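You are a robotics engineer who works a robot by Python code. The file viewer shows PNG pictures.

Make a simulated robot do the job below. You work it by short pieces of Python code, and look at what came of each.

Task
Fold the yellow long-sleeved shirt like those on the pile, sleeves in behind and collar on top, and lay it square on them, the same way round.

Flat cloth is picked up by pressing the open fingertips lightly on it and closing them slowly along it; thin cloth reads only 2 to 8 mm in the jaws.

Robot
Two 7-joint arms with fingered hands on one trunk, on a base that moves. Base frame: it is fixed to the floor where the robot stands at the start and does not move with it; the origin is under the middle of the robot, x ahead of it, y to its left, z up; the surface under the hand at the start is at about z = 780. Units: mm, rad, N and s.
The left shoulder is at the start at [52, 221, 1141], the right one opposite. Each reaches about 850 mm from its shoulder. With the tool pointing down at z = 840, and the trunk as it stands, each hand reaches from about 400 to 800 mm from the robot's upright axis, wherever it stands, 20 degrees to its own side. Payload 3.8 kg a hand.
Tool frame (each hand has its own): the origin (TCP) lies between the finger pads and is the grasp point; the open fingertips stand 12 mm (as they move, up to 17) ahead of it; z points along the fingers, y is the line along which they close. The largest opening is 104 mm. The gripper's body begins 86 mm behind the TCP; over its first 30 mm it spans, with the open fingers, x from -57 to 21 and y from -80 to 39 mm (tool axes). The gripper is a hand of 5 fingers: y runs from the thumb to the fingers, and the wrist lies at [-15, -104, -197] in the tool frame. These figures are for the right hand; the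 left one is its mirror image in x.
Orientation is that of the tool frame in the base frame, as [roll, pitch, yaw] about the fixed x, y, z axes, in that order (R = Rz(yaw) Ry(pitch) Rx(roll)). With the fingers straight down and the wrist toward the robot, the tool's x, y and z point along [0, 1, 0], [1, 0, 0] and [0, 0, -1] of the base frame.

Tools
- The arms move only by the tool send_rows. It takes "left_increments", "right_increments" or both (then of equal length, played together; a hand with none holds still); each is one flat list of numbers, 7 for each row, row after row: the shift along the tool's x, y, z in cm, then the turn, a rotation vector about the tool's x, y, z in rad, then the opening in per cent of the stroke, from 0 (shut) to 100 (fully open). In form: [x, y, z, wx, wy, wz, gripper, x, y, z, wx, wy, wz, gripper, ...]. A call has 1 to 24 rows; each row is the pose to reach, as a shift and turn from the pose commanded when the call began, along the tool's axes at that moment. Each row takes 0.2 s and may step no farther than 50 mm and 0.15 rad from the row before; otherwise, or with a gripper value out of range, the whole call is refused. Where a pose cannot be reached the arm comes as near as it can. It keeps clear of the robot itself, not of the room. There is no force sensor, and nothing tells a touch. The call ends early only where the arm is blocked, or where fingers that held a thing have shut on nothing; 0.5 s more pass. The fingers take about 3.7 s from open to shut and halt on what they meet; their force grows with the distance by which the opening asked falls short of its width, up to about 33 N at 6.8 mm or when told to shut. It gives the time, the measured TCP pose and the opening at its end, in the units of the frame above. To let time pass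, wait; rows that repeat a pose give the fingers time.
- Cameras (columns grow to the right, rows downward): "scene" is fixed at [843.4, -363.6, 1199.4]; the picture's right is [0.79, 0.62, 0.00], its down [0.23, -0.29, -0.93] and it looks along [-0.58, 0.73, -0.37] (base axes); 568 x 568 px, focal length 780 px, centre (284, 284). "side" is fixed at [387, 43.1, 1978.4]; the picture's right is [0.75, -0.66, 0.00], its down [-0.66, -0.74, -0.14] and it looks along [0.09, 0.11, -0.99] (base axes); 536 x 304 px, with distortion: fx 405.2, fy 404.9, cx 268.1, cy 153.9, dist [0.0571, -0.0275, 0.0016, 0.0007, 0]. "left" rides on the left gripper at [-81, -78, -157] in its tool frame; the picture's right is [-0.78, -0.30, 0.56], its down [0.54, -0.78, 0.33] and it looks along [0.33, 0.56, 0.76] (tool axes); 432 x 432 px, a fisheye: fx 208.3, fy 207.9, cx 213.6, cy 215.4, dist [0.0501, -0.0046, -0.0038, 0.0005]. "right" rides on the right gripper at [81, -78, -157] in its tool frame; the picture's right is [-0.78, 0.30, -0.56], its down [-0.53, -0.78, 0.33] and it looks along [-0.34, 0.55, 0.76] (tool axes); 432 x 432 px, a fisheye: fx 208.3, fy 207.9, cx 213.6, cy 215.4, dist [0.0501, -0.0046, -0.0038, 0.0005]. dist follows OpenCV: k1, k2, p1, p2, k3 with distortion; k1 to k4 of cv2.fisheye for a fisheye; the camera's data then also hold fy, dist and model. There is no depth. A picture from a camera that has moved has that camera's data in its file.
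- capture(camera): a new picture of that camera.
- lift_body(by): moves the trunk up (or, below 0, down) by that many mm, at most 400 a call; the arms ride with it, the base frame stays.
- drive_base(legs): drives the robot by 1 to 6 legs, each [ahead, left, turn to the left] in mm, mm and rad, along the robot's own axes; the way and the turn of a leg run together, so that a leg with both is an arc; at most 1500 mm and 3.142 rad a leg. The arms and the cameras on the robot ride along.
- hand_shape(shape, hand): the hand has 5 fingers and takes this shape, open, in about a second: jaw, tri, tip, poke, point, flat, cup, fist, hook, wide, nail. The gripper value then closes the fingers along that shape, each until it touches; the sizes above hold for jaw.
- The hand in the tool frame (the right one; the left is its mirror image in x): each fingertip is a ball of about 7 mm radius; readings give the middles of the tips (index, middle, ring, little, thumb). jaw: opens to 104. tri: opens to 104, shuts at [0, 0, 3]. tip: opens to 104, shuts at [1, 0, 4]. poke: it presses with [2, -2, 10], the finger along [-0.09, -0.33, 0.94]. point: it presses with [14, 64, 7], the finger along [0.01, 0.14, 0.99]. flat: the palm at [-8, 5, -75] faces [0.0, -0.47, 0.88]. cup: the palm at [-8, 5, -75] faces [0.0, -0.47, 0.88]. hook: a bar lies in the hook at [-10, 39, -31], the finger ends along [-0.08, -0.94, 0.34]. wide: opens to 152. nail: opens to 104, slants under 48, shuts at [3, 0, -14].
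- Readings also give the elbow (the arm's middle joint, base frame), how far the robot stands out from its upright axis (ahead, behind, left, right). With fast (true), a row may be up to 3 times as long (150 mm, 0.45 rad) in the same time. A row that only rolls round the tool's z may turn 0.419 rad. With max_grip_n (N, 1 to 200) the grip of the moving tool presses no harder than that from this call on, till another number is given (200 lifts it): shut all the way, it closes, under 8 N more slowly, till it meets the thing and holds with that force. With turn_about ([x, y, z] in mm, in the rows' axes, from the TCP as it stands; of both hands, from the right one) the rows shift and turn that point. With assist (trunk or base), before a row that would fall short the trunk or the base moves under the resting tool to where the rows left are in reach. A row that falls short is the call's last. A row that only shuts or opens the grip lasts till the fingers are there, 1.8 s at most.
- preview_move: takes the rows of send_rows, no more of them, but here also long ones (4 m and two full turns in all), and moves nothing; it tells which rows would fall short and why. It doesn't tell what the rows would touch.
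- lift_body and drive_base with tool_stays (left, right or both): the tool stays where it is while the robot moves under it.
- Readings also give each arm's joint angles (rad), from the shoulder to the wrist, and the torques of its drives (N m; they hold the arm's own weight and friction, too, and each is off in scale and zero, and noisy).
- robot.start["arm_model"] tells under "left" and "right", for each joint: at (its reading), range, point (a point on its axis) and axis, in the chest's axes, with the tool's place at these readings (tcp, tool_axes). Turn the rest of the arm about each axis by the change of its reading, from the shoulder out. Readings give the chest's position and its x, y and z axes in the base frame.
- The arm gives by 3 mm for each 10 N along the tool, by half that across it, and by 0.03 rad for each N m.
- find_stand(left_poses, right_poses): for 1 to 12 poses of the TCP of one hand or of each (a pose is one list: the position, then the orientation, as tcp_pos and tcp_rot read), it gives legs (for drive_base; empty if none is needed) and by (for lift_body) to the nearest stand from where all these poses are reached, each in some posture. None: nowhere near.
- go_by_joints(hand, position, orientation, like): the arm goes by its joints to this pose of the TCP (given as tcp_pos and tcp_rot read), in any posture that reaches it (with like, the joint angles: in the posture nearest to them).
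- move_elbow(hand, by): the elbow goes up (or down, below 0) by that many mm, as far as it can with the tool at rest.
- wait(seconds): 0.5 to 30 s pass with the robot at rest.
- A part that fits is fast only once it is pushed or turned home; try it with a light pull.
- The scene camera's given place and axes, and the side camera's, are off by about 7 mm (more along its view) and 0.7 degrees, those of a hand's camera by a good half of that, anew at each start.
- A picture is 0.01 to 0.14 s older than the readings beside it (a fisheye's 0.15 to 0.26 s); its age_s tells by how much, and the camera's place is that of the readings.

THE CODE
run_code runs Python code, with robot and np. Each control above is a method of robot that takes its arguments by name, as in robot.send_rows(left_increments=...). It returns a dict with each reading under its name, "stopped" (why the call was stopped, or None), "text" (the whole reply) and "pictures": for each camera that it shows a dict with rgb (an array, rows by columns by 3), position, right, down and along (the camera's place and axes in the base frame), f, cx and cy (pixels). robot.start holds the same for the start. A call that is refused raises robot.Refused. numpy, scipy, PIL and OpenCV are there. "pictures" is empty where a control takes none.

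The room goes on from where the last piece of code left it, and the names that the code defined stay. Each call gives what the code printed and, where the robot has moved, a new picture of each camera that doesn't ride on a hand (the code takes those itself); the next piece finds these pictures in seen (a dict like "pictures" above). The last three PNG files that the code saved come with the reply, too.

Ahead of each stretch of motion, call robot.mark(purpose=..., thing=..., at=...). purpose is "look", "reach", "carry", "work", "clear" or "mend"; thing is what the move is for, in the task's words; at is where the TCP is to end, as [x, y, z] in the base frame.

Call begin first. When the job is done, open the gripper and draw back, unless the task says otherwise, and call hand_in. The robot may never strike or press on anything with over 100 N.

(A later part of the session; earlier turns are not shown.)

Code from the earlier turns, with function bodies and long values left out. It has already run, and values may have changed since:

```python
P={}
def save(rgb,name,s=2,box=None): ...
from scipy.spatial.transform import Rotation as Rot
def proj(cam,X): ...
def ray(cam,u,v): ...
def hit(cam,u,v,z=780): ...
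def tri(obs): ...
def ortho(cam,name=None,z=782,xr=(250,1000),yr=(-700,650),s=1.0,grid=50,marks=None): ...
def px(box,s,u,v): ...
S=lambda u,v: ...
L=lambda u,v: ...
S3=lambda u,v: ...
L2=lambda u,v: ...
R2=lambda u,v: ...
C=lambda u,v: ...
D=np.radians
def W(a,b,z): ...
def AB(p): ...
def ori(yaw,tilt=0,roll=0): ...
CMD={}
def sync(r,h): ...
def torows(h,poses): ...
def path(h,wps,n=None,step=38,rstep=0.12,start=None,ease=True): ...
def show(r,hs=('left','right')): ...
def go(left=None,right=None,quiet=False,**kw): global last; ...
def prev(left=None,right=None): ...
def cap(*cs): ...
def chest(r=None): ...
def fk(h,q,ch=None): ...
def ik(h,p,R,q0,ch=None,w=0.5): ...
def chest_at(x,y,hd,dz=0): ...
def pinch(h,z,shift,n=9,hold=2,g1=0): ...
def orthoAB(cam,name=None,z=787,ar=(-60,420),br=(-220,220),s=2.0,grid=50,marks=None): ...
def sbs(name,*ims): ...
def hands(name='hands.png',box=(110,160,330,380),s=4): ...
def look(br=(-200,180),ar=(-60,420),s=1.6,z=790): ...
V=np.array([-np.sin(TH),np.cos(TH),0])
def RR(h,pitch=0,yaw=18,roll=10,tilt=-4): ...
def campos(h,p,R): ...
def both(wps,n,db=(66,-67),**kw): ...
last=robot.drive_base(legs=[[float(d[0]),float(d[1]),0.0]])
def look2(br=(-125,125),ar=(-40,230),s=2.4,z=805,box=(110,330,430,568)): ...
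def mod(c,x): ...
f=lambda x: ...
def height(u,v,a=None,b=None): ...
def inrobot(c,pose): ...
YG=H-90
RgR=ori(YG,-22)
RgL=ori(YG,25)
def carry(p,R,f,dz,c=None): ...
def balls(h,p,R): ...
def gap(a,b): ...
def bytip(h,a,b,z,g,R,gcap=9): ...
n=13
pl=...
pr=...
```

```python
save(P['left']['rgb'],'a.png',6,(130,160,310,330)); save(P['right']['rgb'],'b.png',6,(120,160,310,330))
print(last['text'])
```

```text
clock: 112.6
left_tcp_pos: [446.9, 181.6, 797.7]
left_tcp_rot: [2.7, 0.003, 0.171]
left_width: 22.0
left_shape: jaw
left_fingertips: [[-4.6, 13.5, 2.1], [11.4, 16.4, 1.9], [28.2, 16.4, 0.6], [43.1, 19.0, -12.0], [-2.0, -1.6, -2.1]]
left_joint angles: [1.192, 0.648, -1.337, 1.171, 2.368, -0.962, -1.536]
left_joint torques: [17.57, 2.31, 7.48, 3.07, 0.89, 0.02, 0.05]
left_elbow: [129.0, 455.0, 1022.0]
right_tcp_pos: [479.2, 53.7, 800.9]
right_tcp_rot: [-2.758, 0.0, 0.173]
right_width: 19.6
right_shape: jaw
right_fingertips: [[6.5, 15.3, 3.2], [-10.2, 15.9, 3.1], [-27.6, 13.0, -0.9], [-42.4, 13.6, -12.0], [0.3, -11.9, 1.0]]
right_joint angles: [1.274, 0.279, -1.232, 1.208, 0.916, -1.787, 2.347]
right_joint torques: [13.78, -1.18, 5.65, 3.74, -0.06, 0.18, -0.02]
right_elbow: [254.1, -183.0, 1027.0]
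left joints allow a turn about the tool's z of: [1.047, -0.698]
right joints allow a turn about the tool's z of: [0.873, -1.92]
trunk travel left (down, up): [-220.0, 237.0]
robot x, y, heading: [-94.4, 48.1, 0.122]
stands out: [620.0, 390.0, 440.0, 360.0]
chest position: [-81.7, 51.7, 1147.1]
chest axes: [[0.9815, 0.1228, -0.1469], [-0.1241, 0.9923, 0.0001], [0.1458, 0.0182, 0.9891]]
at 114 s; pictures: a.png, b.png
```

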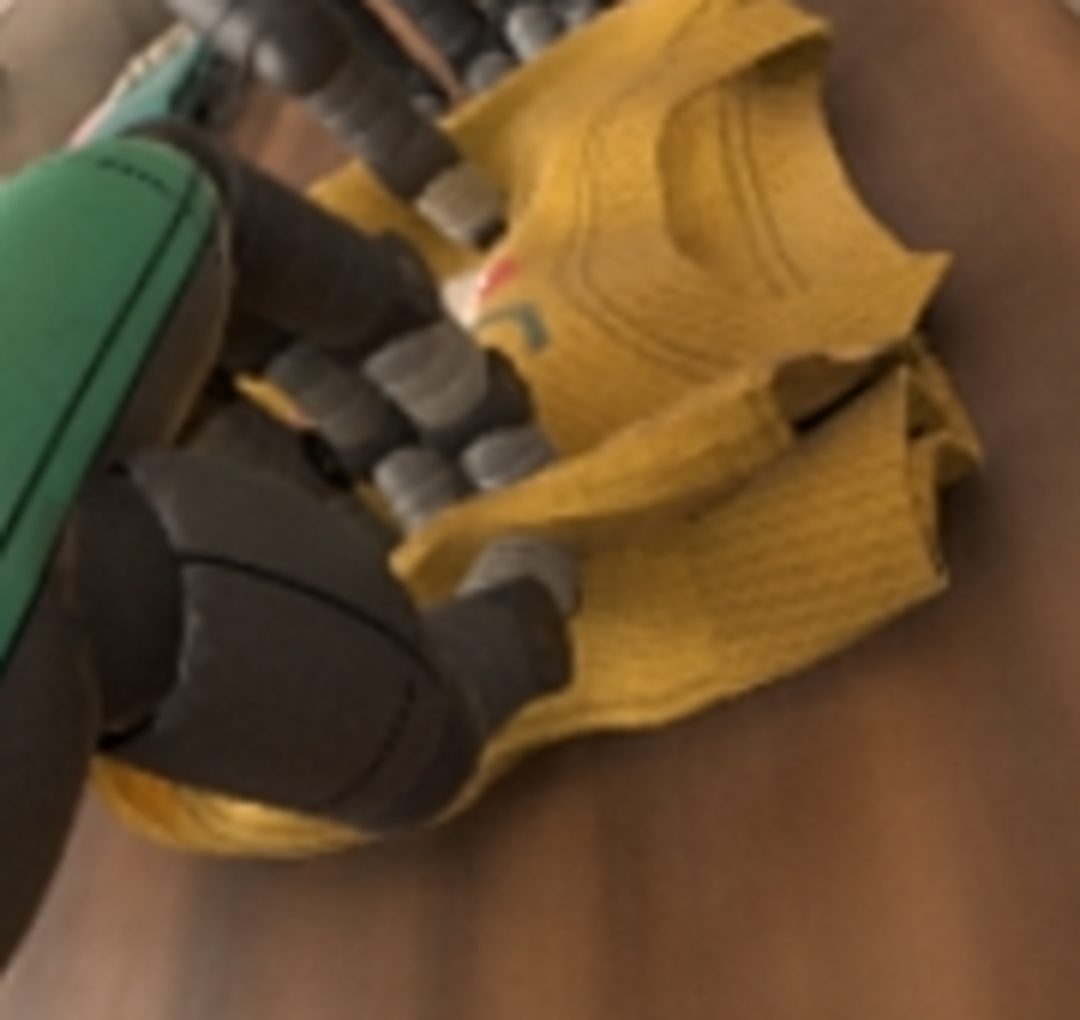

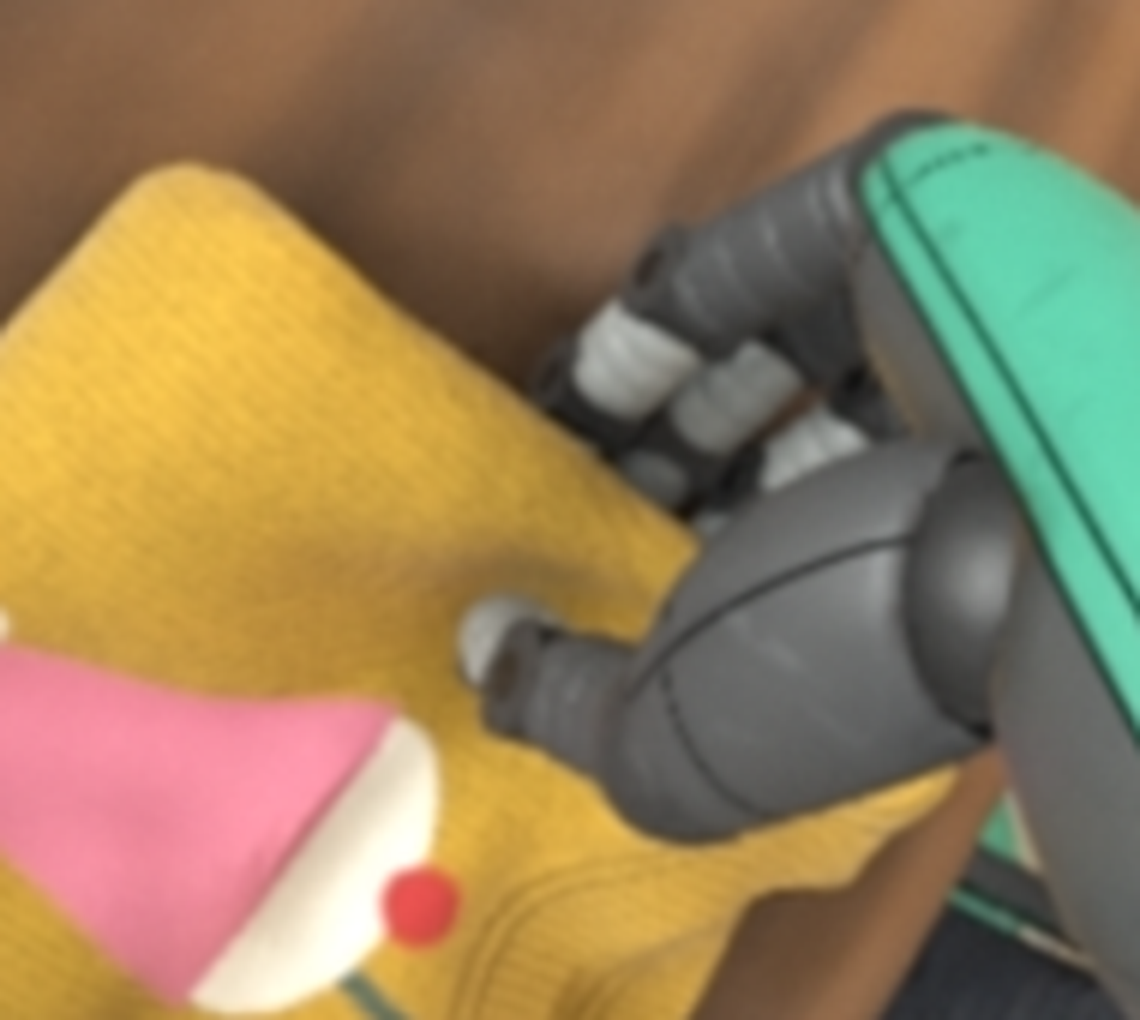

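```python
robot.mark(purpose='mend',thing='left side of the folded yellow shirt',at=[float(x) for x in W(74,56,797)])
RgL=ori(YG,33); R29=ori(YG,29)
p0=CMD['left'][0]
seq=[(W(74,66,801),CMD['left'][1],31),(W(74,67,808),R29,37),(W(74,69,816),R29,43),(W(74,73,823),RgL,49),(W(74,79,825),RgL,54)]
seq+=[bytip('left',74,114,797,55,RgL),bytip('left',74,114,788,55,RgL),bytip('left',74,111,784.5,55,RgL)]
sw=[bytip('left',74,b,784.5,55,RgL) for b in (104,97,90,83,76)]
print([gap(a,CMD['right']) for a in seq+sw])
go(left=seq)
hands('a.png',box=(60,100,380,420),s=2)
go(left=sw)
hands('b.png',box=(110,150,330,370),s=4)
```

```text
[45, 48, 50, 53, 58, 66, 69, 65, 58, 51, 44, 37, 31]
t 115.8 stopped None
left pos [443.8 198.9 809.1] ab [73.5 83.4] err [-0.5  0.2  2.3] rerr [ 0.005 -0.003 -0.002] w 55.9
   tips [[-5.6, 35.4, 4.5], [11.4, 35.1, 4.5], [27.6, 36.3, 1.2], [42.7, 38.5, -12.4], [0.4, -35.5, 3.3]] tipz [824.5 824.2 827.6 840.2 787.1]
   q [1.133, 0.677, -1.264, 1.129, 2.501, -1.042, -1.667] tau [15.85, 2.38, 6.39, 3.24, 0.79, -0.1, 0.07] elbow [117.8, 461.9, 1013.1]
t 117.2 stopped None
left pos [449.8 165.1 809.3] ab [73.7 49.1] err [-0.5  0.9  2.5] rerr [ 0.001  0.001 -0.   ] w 56.3
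   tips [[-5.6, 35.4, 4.5], [11.4, 35.1, 4.5], [27.6, 36.3, 1.2], [42.7, 38.5, -12.4], [0.2, -37.1, 3.3]] tipz [824.8 824.6 828.  840.7 786.4]
   q [1.133, 0.62, -1.262, 1.138, 2.466, -0.986, -1.632] tau [16.12, 1.28, 5.9, 3.76, 0.65, 0.04, 0.02] elbow [127.1, 448.0, 1008.0]
at 117 s; pictures: scene, side, a.png, b.png
```

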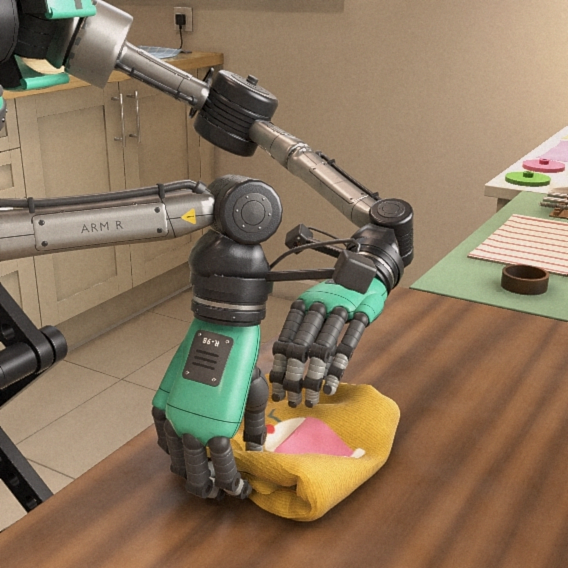

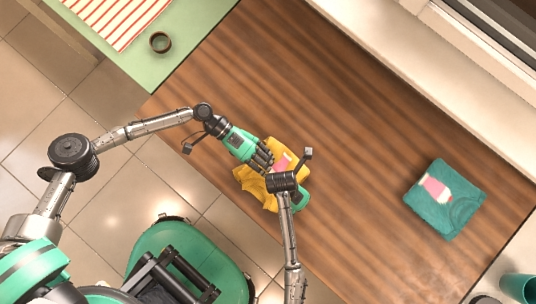

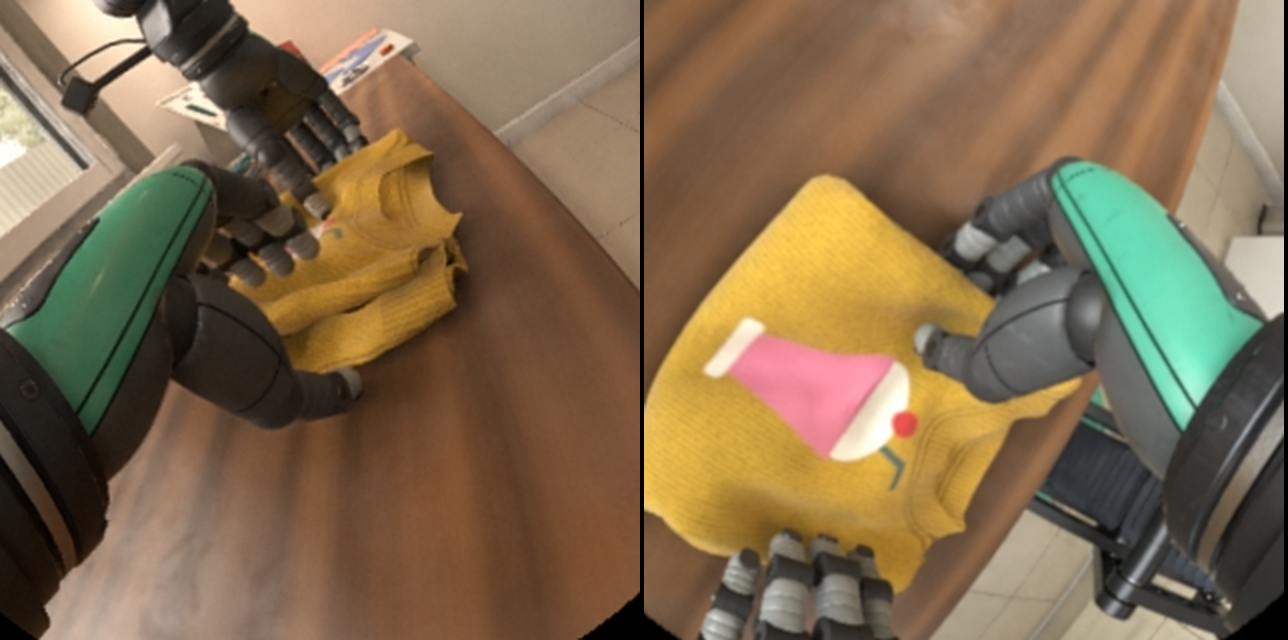

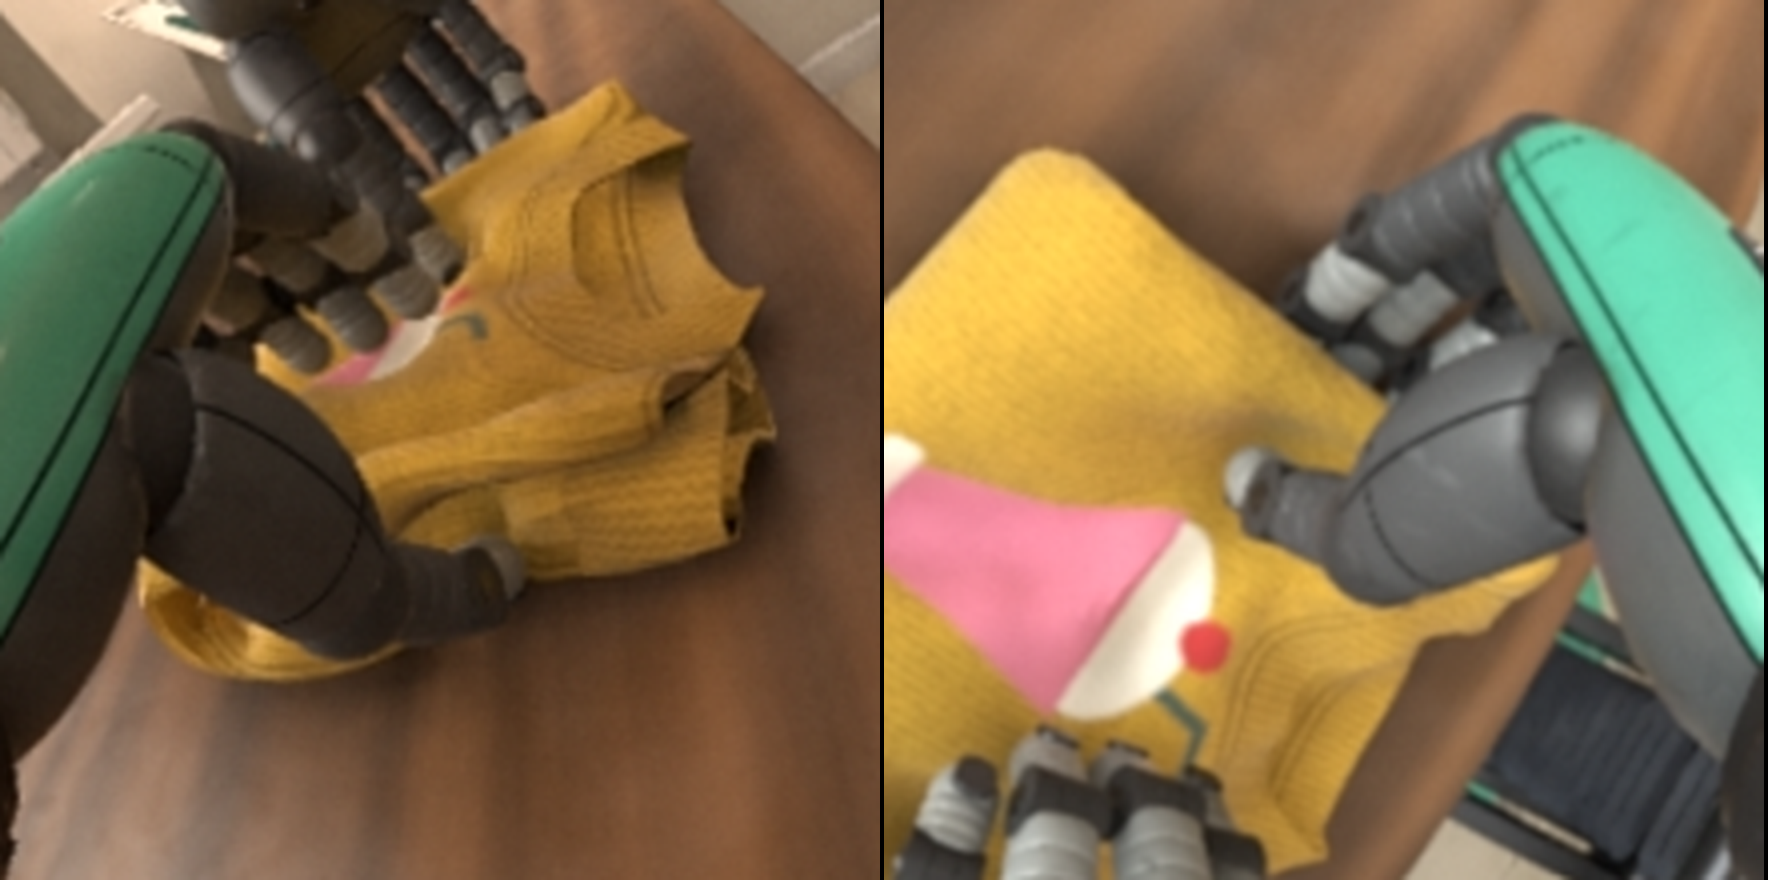

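```python
robot.mark(purpose='reach',thing='folded yellow shirt',at=[float(x) for x in W(84,-54,795)])
pl=[bytip('left',74,b,785,g,RgL) for b,g in ((73,50),(70,45),(67,40),(65,35),(64,30))]
pl+=[(W(74,b,z),RgL,g) for b,z,g in ((48,796.5,24),(49,794,18),(49,792,12),(49,791,6),(49,791,0),(49,791,0),(49,791,0))]
pr=[(W(84,b,z),RgR,g) for b,z,g in ((-64,799,24),(-62,798.5,23),(-60,798,21),(-58.5,797.5,19),(-57,797,16),(-56,796.5,13),(-55,796,10),(-54.5,795.5,7),(-54,795,3),(-54,795,0),(-54,795,0),(-54,795,0))]
print([(AB(p[0]).tolist(),round(p[0][2],1)) for p in pl[:6]])
go(left=pl,right=pr,max_grip_n=20)
hands('a.png',box=(110,150,330,370),s=4)
cap('scene','side'); save(P['scene']['rgb'],'b.png',4,(110,300,430,568))
```

```text
[([74.0, 47.2], np.float64(805.9)), ([74.0, 46.4], np.float64(804.5)), ([74.0, 45.6], np.float64(803.1)), ([74.0, 45.8], np.float64(801.7)), ([74.0, 47.0], np.float64(800.2)), ([74.0, 48.0], np.float64(796.5))]
t 120.6 stopped None
left pos [449.3 164.4 794.4] ab [73.1 48.5] err [-0.8 -0.7  3.4] rerr [-0.006  0.002  0.004] w 11.0
   tips [[-6.1, 14.3, 4.2], [9.9, 13.1, 3.5], [28.5, 10.4, 1.2], [42.3, 9.3, -11.7], [-2.1, -5.4, 0.7]] tipz [798.7 798.7 799.2 809.5 790.8]
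   q [1.105, 0.59, -1.246, 1.086, 2.466, -1.004, -1.677] tau [15.75, 3.0, 5.6, 1.95, 0.19, 0.09, 0.03] elbow [127.1, 440.8, 1000.0]
right pos [476.8  64.9 798.5] ab [ 83.2 -54.3] err [-0.7 -0.4  3.5] rerr [ 0.001  0.002 -0.003] w 7.7
   tips [[4.2, 11.1, 4.1], [-12.1, 11.3, 3.8], [-27.7, 6.9, -0.1], [-42.3, 8.3, -12.6], [0.6, -8.8, 2.4]] tipz [790.5 790.7 795.9 806.9 799.6]
   q [1.274, 0.248, -1.234, 1.187, 0.906, -1.785, 2.36] tau [11.94, -1.14, 3.97, 2.93, 0.21, 0.04, -0.03] elbow [253.9, -174.1, 1025.1]
at 121 s; pictures: scene, side, a.png, b.png
```

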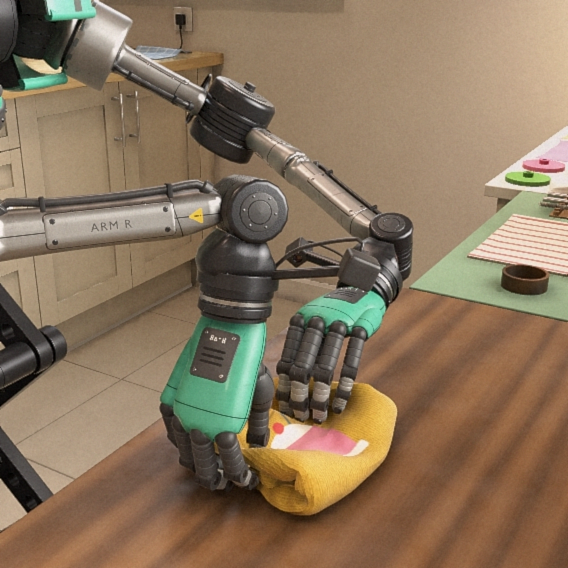

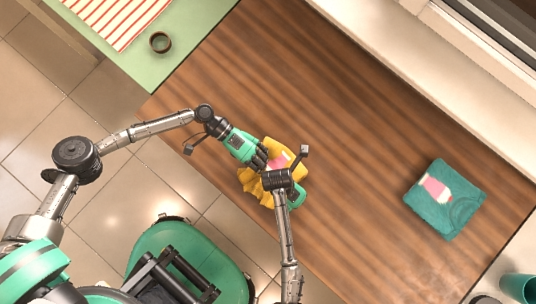

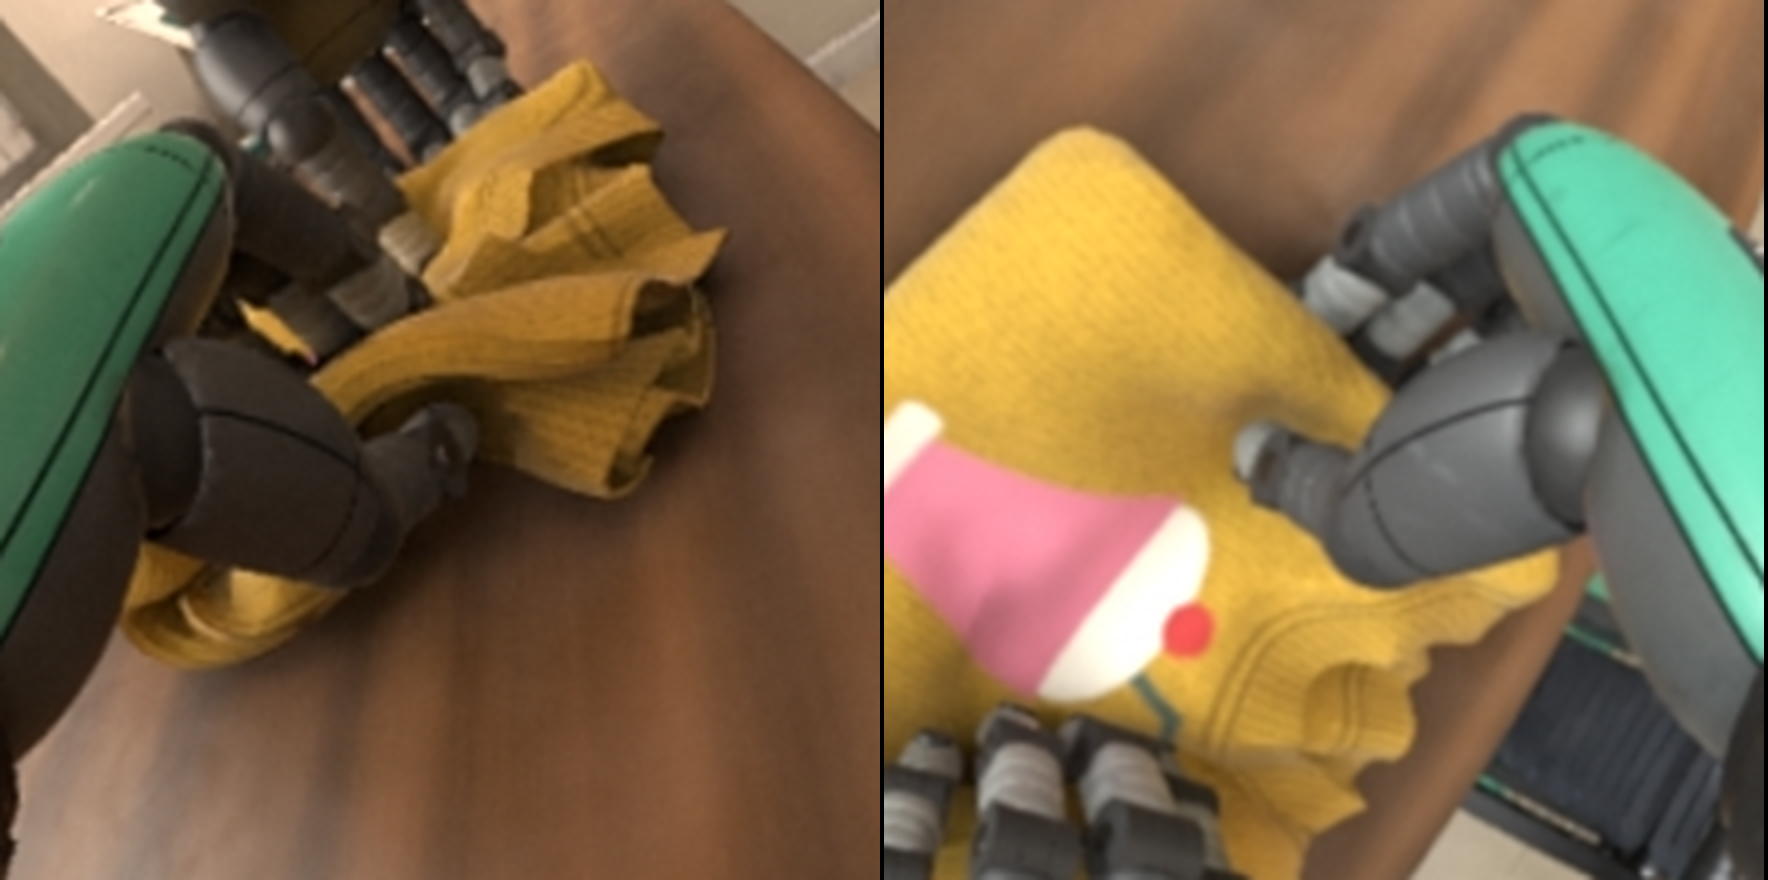

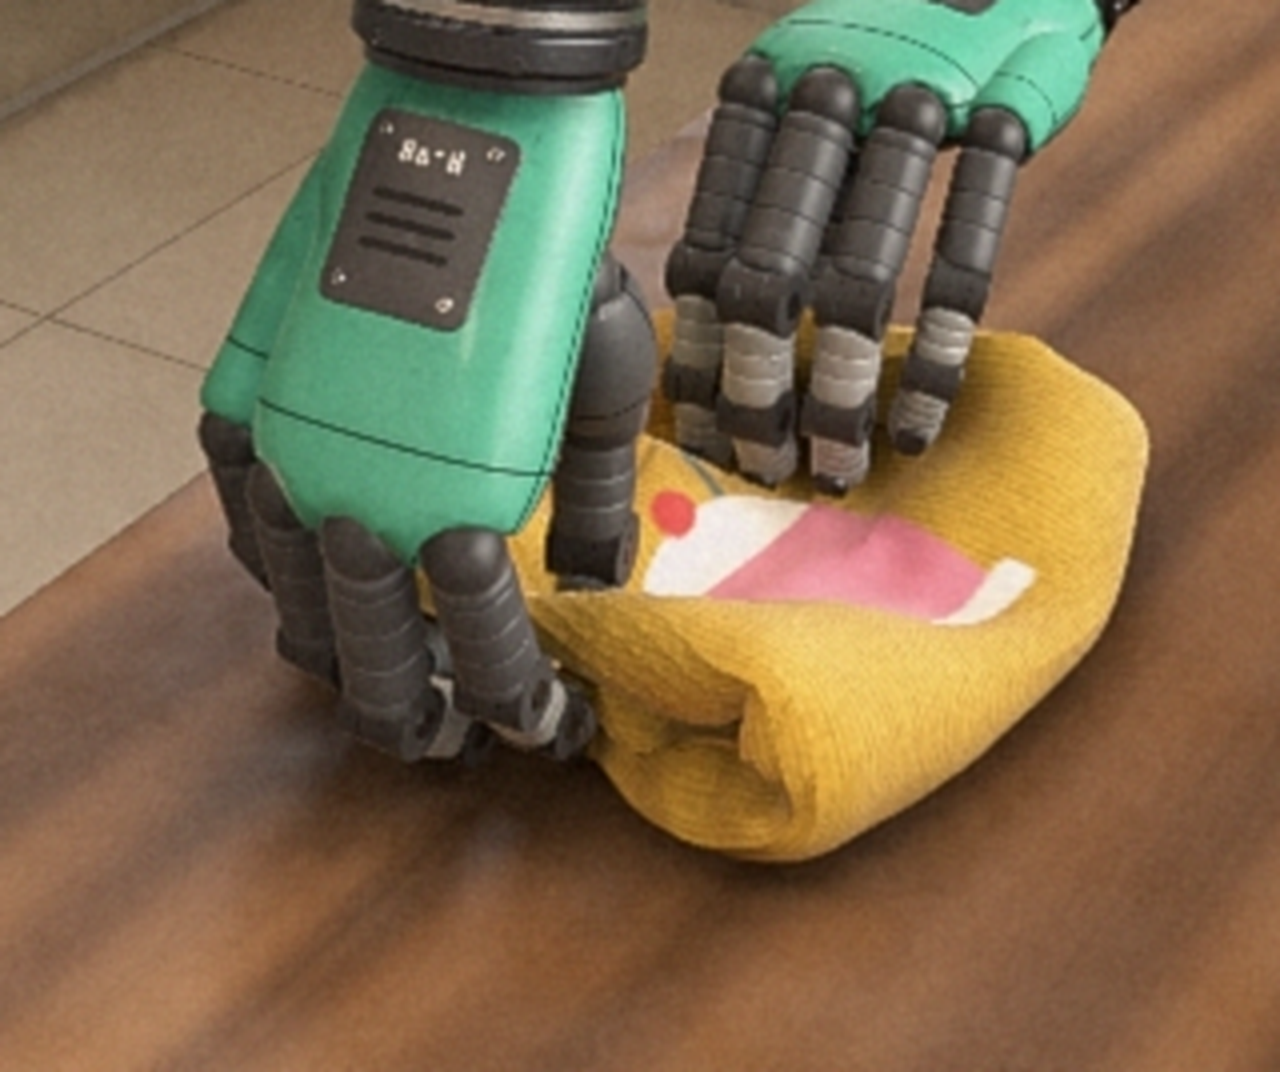

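```python
robot.mark(purpose='carry',thing='folded yellow shirt',at=[845.,-250.,835.])
go(left=path('left',[(W(74,50,806),RgL,0),(W(74,54,835),RgL,0)],n=7),right=path('right',[(W(84,-55,810),RgR,0),(W(84,-58,839),RgR,0)],n=7))
hands('a.png',box=(90,130,350,390),s=3)
cap('scene','side'); save(P['scene']['rgb'],'b.png',4,(110,300,430,568))
```

```text
t 122.4 stopped None
left pos [448.7 169.2 835.7] ab [73.3 53.3] err [-0.6 -0.8  0.7] rerr [-0.002  0.001  0.002] w 8.6
   tips [[-5.2, 14.3, 4.2], [11.6, 12.3, 3.6], [27.7, 9.5, 0.2], [42.4, 7.5, -11.0], [-2.2, -6.5, 1.5]] tipz [840.  839.4 840.8 849.1 830.9]
   q [1.147, 0.66, -1.229, 1.206, 2.438, -0.991, -1.567] tau [18.62, 2.7, 8.13, 2.17, 0.93, -0.02, 0.03] elbow [122.0, 458.1, 1014.9]
right pos [477.8  61.5 839.6] ab [ 83.6 -57.8] err [-0.4  0.1  0.6] rerr [ 0.002 -0.002 -0.001] w 7.5
   tips [[4.2, 11.1, 4.1], [-10.6, 11.2, 3.1], [-28.3, 5.9, -0.3], [-41.8, 6.9, -11.9], [0.6, -8.8, 2.4]] tipz [831.6 832.5 837.7 848.1 840.7]
   q [1.332, 0.272, -1.213, 1.241, 0.955, -1.861, 2.365] tau [15.07, 0.7, 5.7, 3.24, -0.37, -0.4, 0.07] elbow [260.0, -181.0, 1042.0]
at 123 s; pictures: scene, side, a.png, b.png
```

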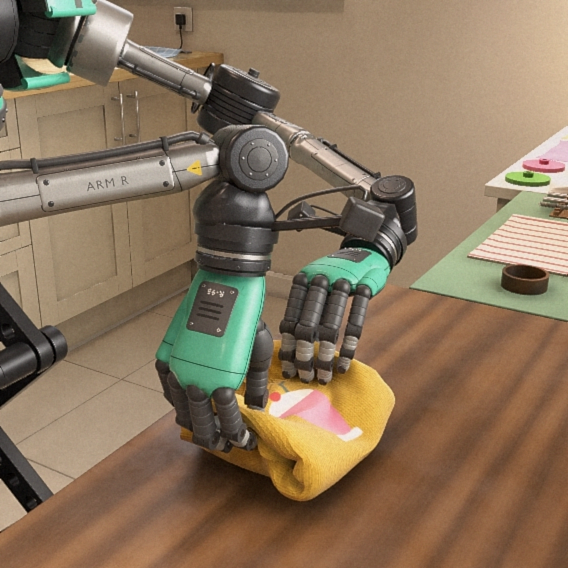

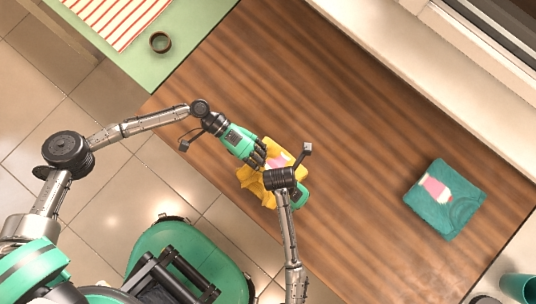

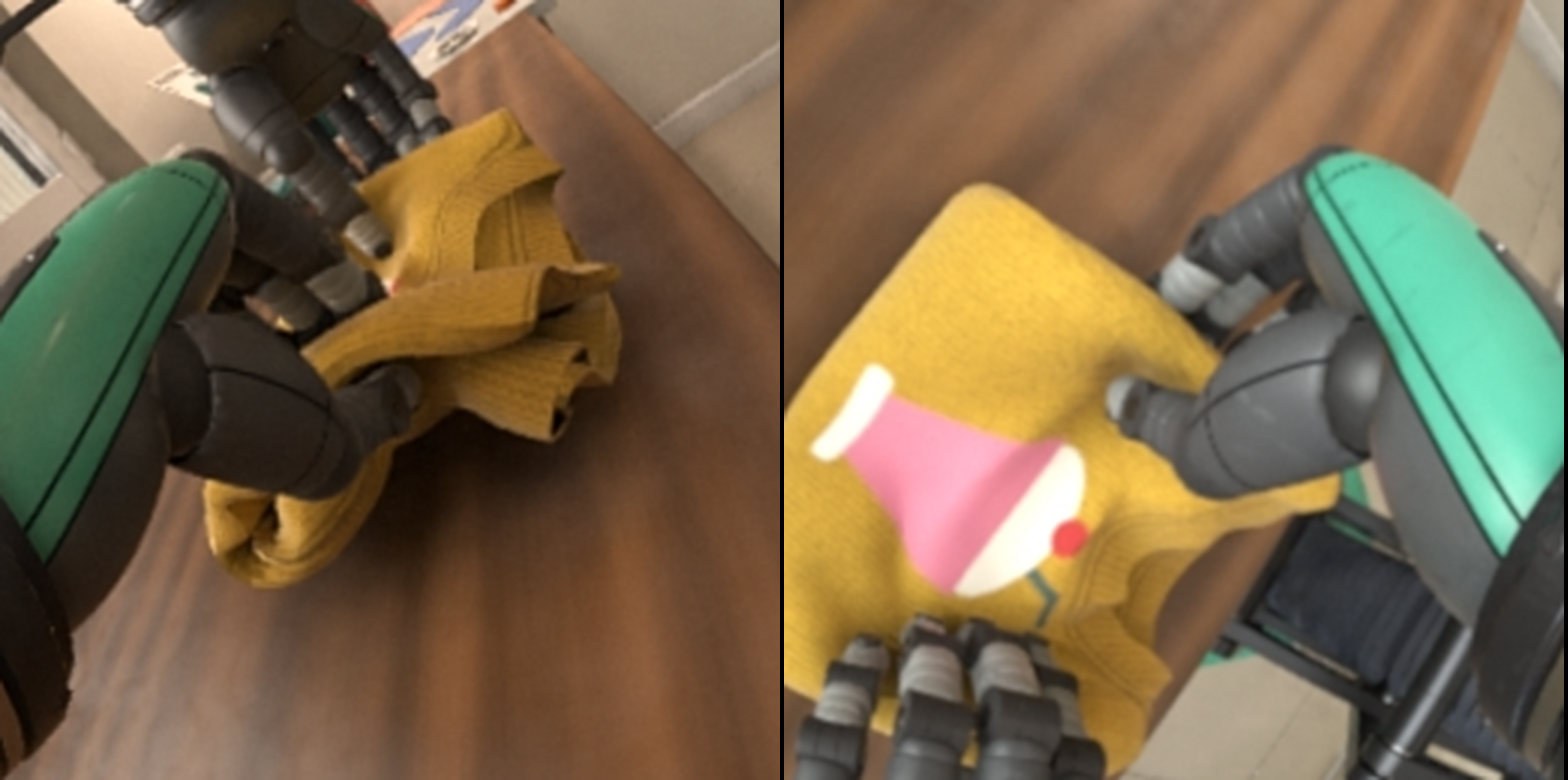

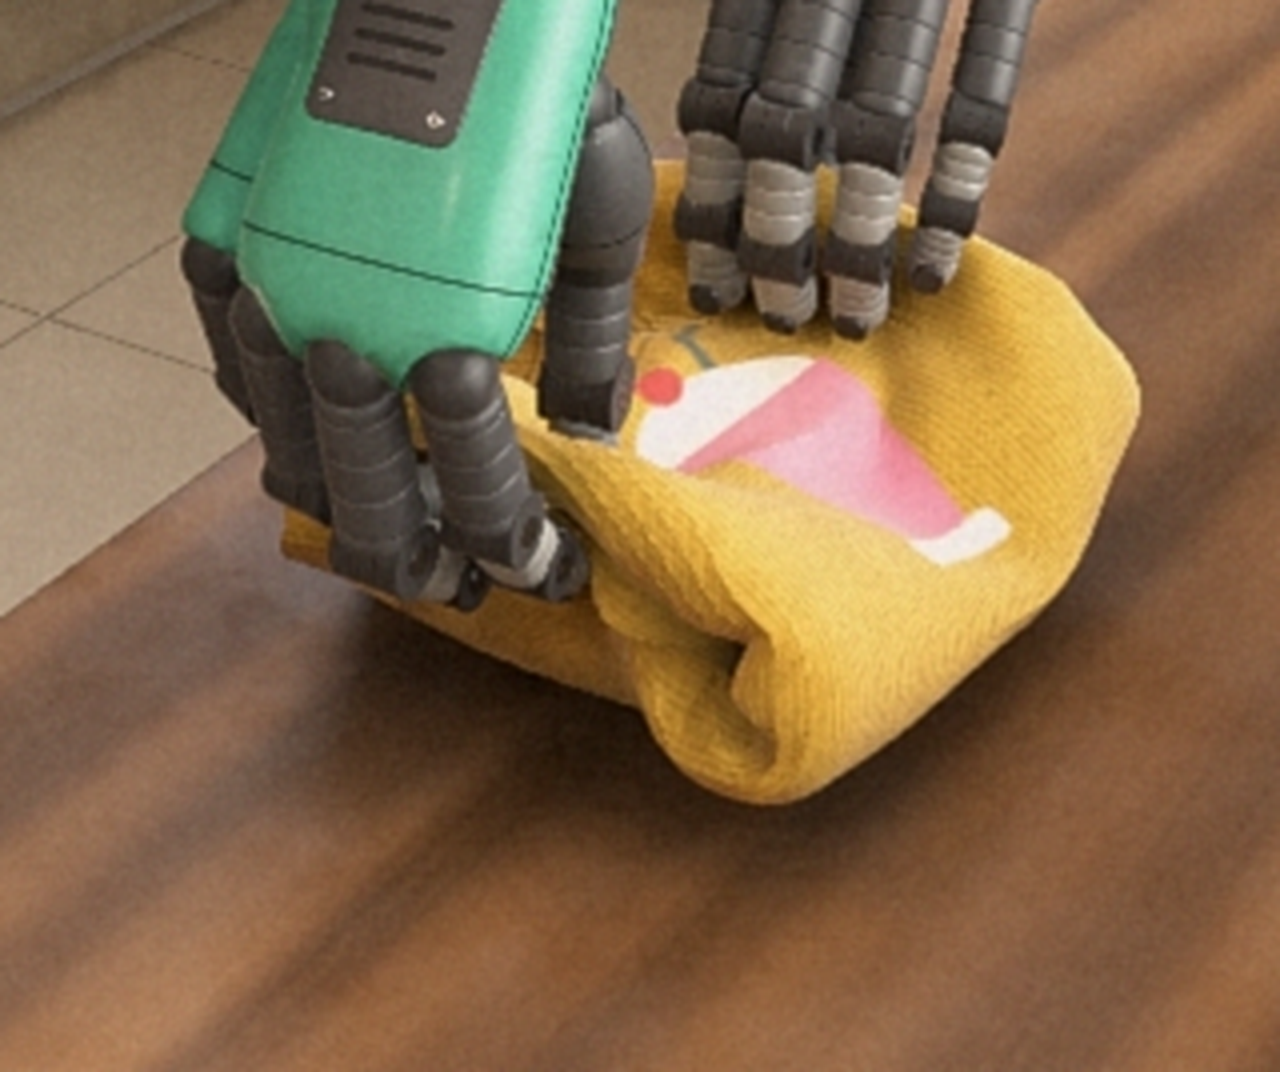

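```python
HL=[CMD['left'][0].copy(),CMD['left'][1]]; HR=[CMD['right'][0].copy(),CMD['right'][1]]
M0=(HL[0]+HR[0])/2; print(M0,AB(M0))
def rigid(c,ang,spread=0):
    Q=Rot.from_euler('z',D(ang))
    return (c+Q.apply(HL[0]-M0+V*spread),Q*HL[1],0),(c+Q.apply(HR[0]-M0-V*spread),Q*HR[1],0)
x0,y0,h0=last['robot x, y, heading']
ST=np.array([170.,-195.,D(13)]); PILE=np.array([787.,-256.,0])
rel=Rot.from_euler('z',-ST[2]).apply(PILE-[ST[0],ST[1],0])
Cmid=np.array([x0,y0,0])+Rot.from_euler('z',h0).apply(rel); Cmid[2]=888
ANG=88-np.degrees(ST[2]-h0); print(Cmid,ANG)
N=22; pl=[];pr=[]
for i in range(1,N+1):
    s=i/N; e=s*s*(3-2*s); ez=1-(1-min(1,s*2.2))**2
    c=M0+(Cmid-M0)*e; c[2]=M0[2]+(Cmid[2]-M0[2])*ez
    a,b=rigid(c,ANG*e,2*ez); pl.append(a); pr.append(b)
ql=np.array(last['left_joint angles']); qr=np.array(last['right_joint angles'])
def segd(p,a,b):
    t=np.clip((p-a)@(b-a)/((b-a)@(b-a)),0,1); return np.linalg.norm(p-a-t*(b-a))
for i,(a,b) in enumerate(zip(pl,pr)):
    ql,e1=ik('left',a[0],a[1],ql); qr,e2=ik('right',b[0],b[1],qr)
    J=fk('right',qr)[2]; B,rb=balls('left',a[0],a[1])
    if i%3==0: print(i,ql.round(2),qr.round(2),round(e1),round(e2),int(min(segd(x,J[3],J[5])-r-42 for x,r in zip(B,rb))))
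r=prev(left=pl,right=pr)
```

```text
[463.74683887 115.69302559 837.        ] [79. -2.]
[512.82210547 -77.16497768 888.        ] 81.99008510059605
0 [ 1.16  0.67 -1.23  1.23  2.43 -0.98 -1.54] [ 1.34  0.28 -1.21  1.25  0.96 -1.87  2.36] 0 0 110
3 [ 1.17  0.76 -1.26  1.44  2.39 -0.77 -1.38] [ 1.39  0.32 -1.2   1.26  0.98 -1.87  2.21] 0 0 111
6 [ 1.28  0.82 -1.45  1.69  2.22 -0.35 -1.05] [ 1.43  0.38 -1.21  1.25  0.99 -1.81  1.94] 0 0 112
9 [ 1.87  0.63 -2.18  1.88  2.62  0.35 -0.96] [ 1.46  0.43 -1.23  1.21  1.   -1.71  1.59] 0 0 112
12 [ 2.17  0.1  -2.55  1.9   2.84  0.84 -0.47] [ 1.47  0.47 -1.23  1.15  1.03 -1.59  1.23] 20 0 109
15 [ 0.24 -0.33 -0.66  1.77  2.61  0.85 -2.85] [ 1.48  0.49 -1.23  1.09  1.08 -1.51  0.9 ] 0 0 100
18 [ 0.37 -0.38 -0.81  1.56  2.28  1.   -2.41] [ 1.49  0.5  -1.22  1.04  1.12 -1.46  0.66] 0 0 69
21 [ 0.48 -0.38 -0.9   1.45  2.26  1.13 -2.23] [ 1.49  0.51 -1.22  1.03  1.13 -1.44  0.57] 0 0 59
every row is in reach
left fingertips at the last pose, as now bent (base frame): [[468.0, -90.0, 891.0], [466.0, -72.0, 890.0], [461.0, -56.0, 890.0], [453.0, -41.0, 902.0], [450.0, -86.0, 883.0]]
right fingertips at the last pose, as now bent (base frame): [[578.0, -65.0, 883.0], [579.0, -81.0, 884.0], [576.0, -98.0, 888.0], [582.0, -112.0, 899.0], [561.0, -70.0, 892.0]]
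at 124 s; pictures: scene, side
```

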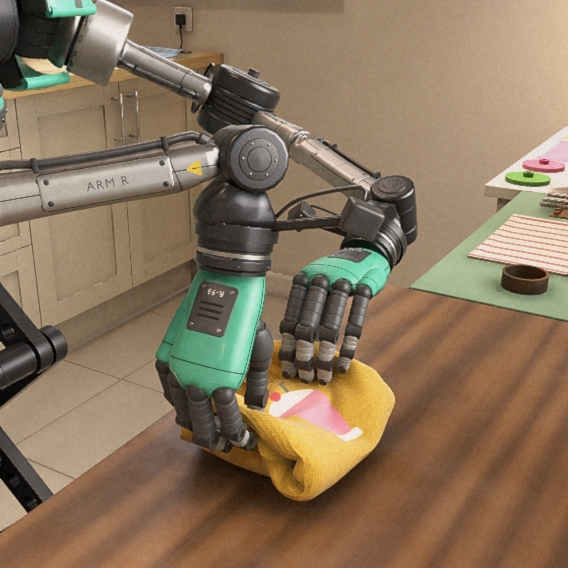

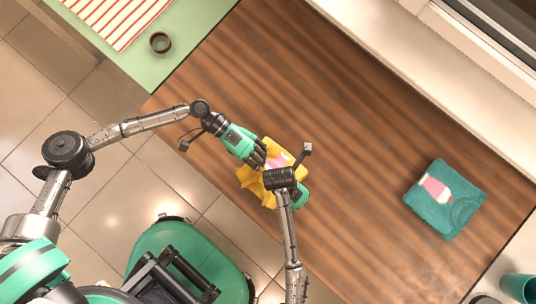

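```python
def rigid(c,ang,spread=0,dt=0):
    Q=Rot.from_euler('z',D(ang))
    return (c+Q.apply(HL[0]-M0+V*spread),Q*HL[1]*Rot.from_rotvec([D(dt),0,0]),0),(c+Q.apply(HR[0]-M0-V*spread),Q*HR[1],0)
ST=np.array([168.,-205.,D(10)])
rel=Rot.from_euler('z',-ST[2]).apply(PILE-[ST[0],ST[1],0])
Cmid=np.array([x0,y0,0])+Rot.from_euler('z',h0).apply(rel); Cmid[2]=895
ANG=88-np.degrees(ST[2]-h0); print(Cmid,ANG)
def mk(N):
    pl=[];pr=[]
    for i in range(1,N+1):
        s=i/N; u=max(0,(s-0.08)/0.92); e=u*u*(3-2*u); ez=1-(1-min(1,s*2.6))**2
        c=M0+(Cmid-M0)*e; c[2]=M0[2]+(Cmid[2]-M0[2])*ez
        a,b=rigid(c,ANG*e,2*ez,17*ez); pl.append(a); pr.append(b)
    return pl,pr
pl,pr=mk(72)
ql=np.array(last['left_joint angles']); qr=np.array(last['right_joint angles'])
for i,(a,b) in enumerate(zip(pl,pr)):
    ql,e1=ik('left',a[0],a[1],ql); qr,e2=ik('right',b[0],b[1],qr)
    J=fk('right',qr)[2]; B,rb=balls('left',a[0],a[1])
    if i%6==5: print(i,ql.round(2),qr.round(2),round(e1),round(e2),int(min(segd(x,J[3],J[5])-r-42 for x,r in zip(B,rb))),gap(a,b),fk('left',ql)[2][3].round())
pl,pr=mk(24)
print(max((a[1].inv()*b[1]).magnitude() for a,b in zip(pl,pl[1:])))
r=prev(left=pl,right=pr)
```

```text
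[521.06811965 -35.33256974 895.        ] 84.99008510059605
5 [ 1.26  0.69 -1.3   1.29  2.34 -0.96 -1.4 ] [ 1.36  0.28 -1.2   1.26  0.97 -1.9   2.37] 0 0 106 27 [ 129.  467. 1040.]
11 [ 1.34  0.72 -1.37  1.38  2.24 -0.91 -1.23] [ 1.39  0.29 -1.19  1.26  0.98 -1.92  2.32] 0 0 104 27 [ 132.  473. 1059.]
17 [ 1.42  0.75 -1.44  1.5   2.13 -0.79 -1.  ] [ 1.42  0.31 -1.19  1.26  0.99 -1.9   2.2 ] 0 0 103 25 [ 131.  480. 1076.]
23 [ 1.51  0.76 -1.55  1.63  1.94 -0.63 -0.68] [ 1.44  0.33 -1.2   1.23  0.99 -1.86  2.02] 0 0 102 24 [ 132.  484. 1094.]
29 [ 1.63  0.75 -1.71  1.75  1.58 -0.47 -0.13] [ 1.47  0.35 -1.22  1.19  0.99 -1.79  1.8 ] 0 0 101 23 [ 139.  480. 1116.]
35 [ 1.58  0.69 -1.65  1.83  0.99 -0.57  0.54] [ 1.48  0.37 -1.23  1.14  1.   -1.71  1.56] 0 0 101 23 [ 150.  467. 1104.]
41 [ 1.49  0.57 -1.57  1.86  0.66 -0.81  0.92] [ 1.5   0.37 -1.24  1.09  1.02 -1.63  1.32] 0 0 98 23 [ 166.  440. 1082.]
47 [ 1.45  0.42 -1.55  1.82  0.49 -1.05  1.16] [ 1.51  0.38 -1.24  1.03  1.04 -1.56  1.08] 0 0 89 23 [ 186.  400. 1069.]
53 [ 1.44  0.25 -1.54  1.72  0.42 -1.24  1.31] [ 1.52  0.37 -1.24  0.97  1.07 -1.5   0.86] 0 0 56 23 [ 202.  354. 1062.]
59 [ 1.43  0.11 -1.54  1.6   0.38 -1.38  1.41] [ 1.52  0.37 -1.23  0.93  1.1  -1.47  0.69] 0 0 30 23 [ 210.  313. 1059.]
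65 [ 1.43  0.01 -1.54  1.5   0.36 -1.45  1.47] [ 1.53  0.37 -1.23  0.9   1.12 -1.45  0.57] 0 0 18 23 [ 212.  283. 1059.]
71 [ 1.43 -0.03 -1.54  1.46  0.36 -1.48  1.49] [ 1.53  0.37 -1.23  0.89  1.13 -1.44  0.53] 0 0 15 23 [ 212.  272. 1059.]
0.10052767242911857
every row is in reach
left fingertips at the last pose, as now bent (base frame): [[478.0, -50.0, 894.0], [474.0, -32.0, 894.0], [469.0, -17.0, 894.0], [464.0, -2.0, 908.0], [458.0, -48.0, 892.0]]
right fingertips at the last pose, as now bent (base frame): [[586.0, -20.0, 890.0], [587.0, -36.0, 891.0], [585.0, -53.0, 895.0], [592.0, -67.0, 906.0], [568.0, -25.0, 899.0]]
at 124 s; pictures: scene, side
```

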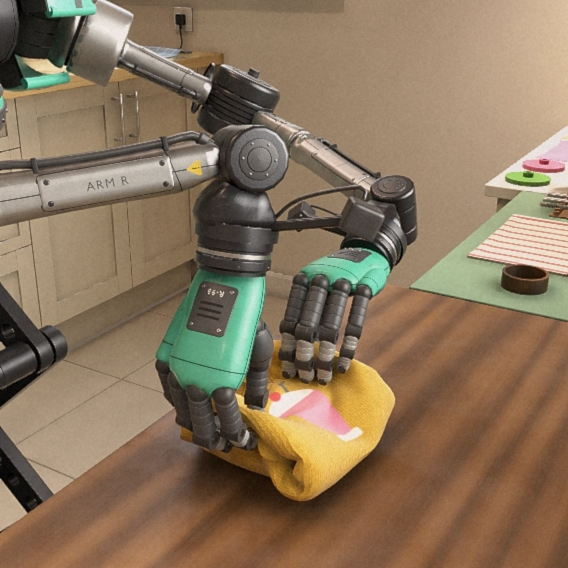

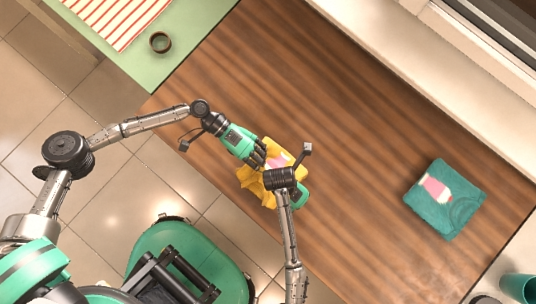

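```python
def sm(x): x=np.clip(x,0,1); return x*x*(3-2*x)
def mk(N):
    pl=[];pr=[]
    for i in range(1,N+1):
        s=i/N; e=sm((s-0.08)/0.92); ez=1-(1-min(1,s*2.6))**2
        c=M0+(Cmid-M0)*e; c[2]=M0[2]+(Cmid[2]-M0[2])*ez
        a,b=rigid(c,ANG*e,2*ez,17*ez*(1-0.88*sm((s-0.55)/0.35))); pl.append(a); pr.append(b)
    return pl,pr
pl,pr=mk(72)
ql=np.array(last['left_joint angles']); qr=np.array(last['right_joint angles']); cl=[]
for i,(a,b) in enumerate(zip(pl,pr)):
    ql,e1=ik('left',a[0],a[1],ql); qr,e2=ik('right',b[0],b[1],qr)
    J=fk('right',qr)[2]; B,rb=balls('left',a[0],a[1]); cl.append((min(segd(x,J[3],J[5])-r-42 for x,r in zip(B,rb)),ql[5],e1+e2))
cl=np.array(cl); print(cl[:,0].min(),cl[:,1].max(),cl[:,2].max())
assert cl[:,0].min()>30 and cl[:,1].max()<-0.35
pl,pr=mk(24)
go(left=pl,right=pr)
hands('a.png',box=(60,100,380,420),s=2)
cap('scene','side'); save(P['scene']['rgb'],'b.png',2.5,(0,200,400,568))
```

```text
51.056899742015275 -0.45893045206951477 0.0011941041502198445
t 129.4 stopped None
left pos [464.  -45.5 893.9] ab [  51.8 -160.9] err [ 0.3 -0.3  0.9] rerr [0.001 0.002 0.001] w 4.8
   tips [[-4.5, 11.4, 5.1], [10.9, 11.6, 4.6], [28.0, 6.7, 0.6], [43.0, 6.3, -11.8], [1.9, -7.0, 2.0]] tipz [895.4 895.9 896.9 907.3 888.6]
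   q [1.401, -0.024, -1.66, 1.532, 0.068, -1.513, 1.642] tau [16.45, -3.43, 7.77, 2.83, -1.02, -0.06, 0.09] elbow [208.0, 274.0, 1048.0]
right pos [577.4 -25.9 897.8] ab [ 166.9 -160.9] err [-1.  -0.4  0.8] rerr [ 0.002 -0.003 -0.005] w 4.8
   tips [[3.9, 11.3, 4.2], [-10.7, 8.5, 3.1], [-26.0, 5.2, 1.4], [-41.6, 6.1, -11.8], [3.9, -7.6, 1.8]] tipz [889.7 891.7 894.6 906.5 899. ]
   q [1.536, 0.372, -1.25, 0.901, 1.148, -1.436, 0.525] tau [18.01, 0.19, 5.27, 2.55, -0.2, 0.9, 0.07] elbow [272.1, -206.8, 1099.0]
at 131 s; pictures: scene, side, a.png, b.png
```

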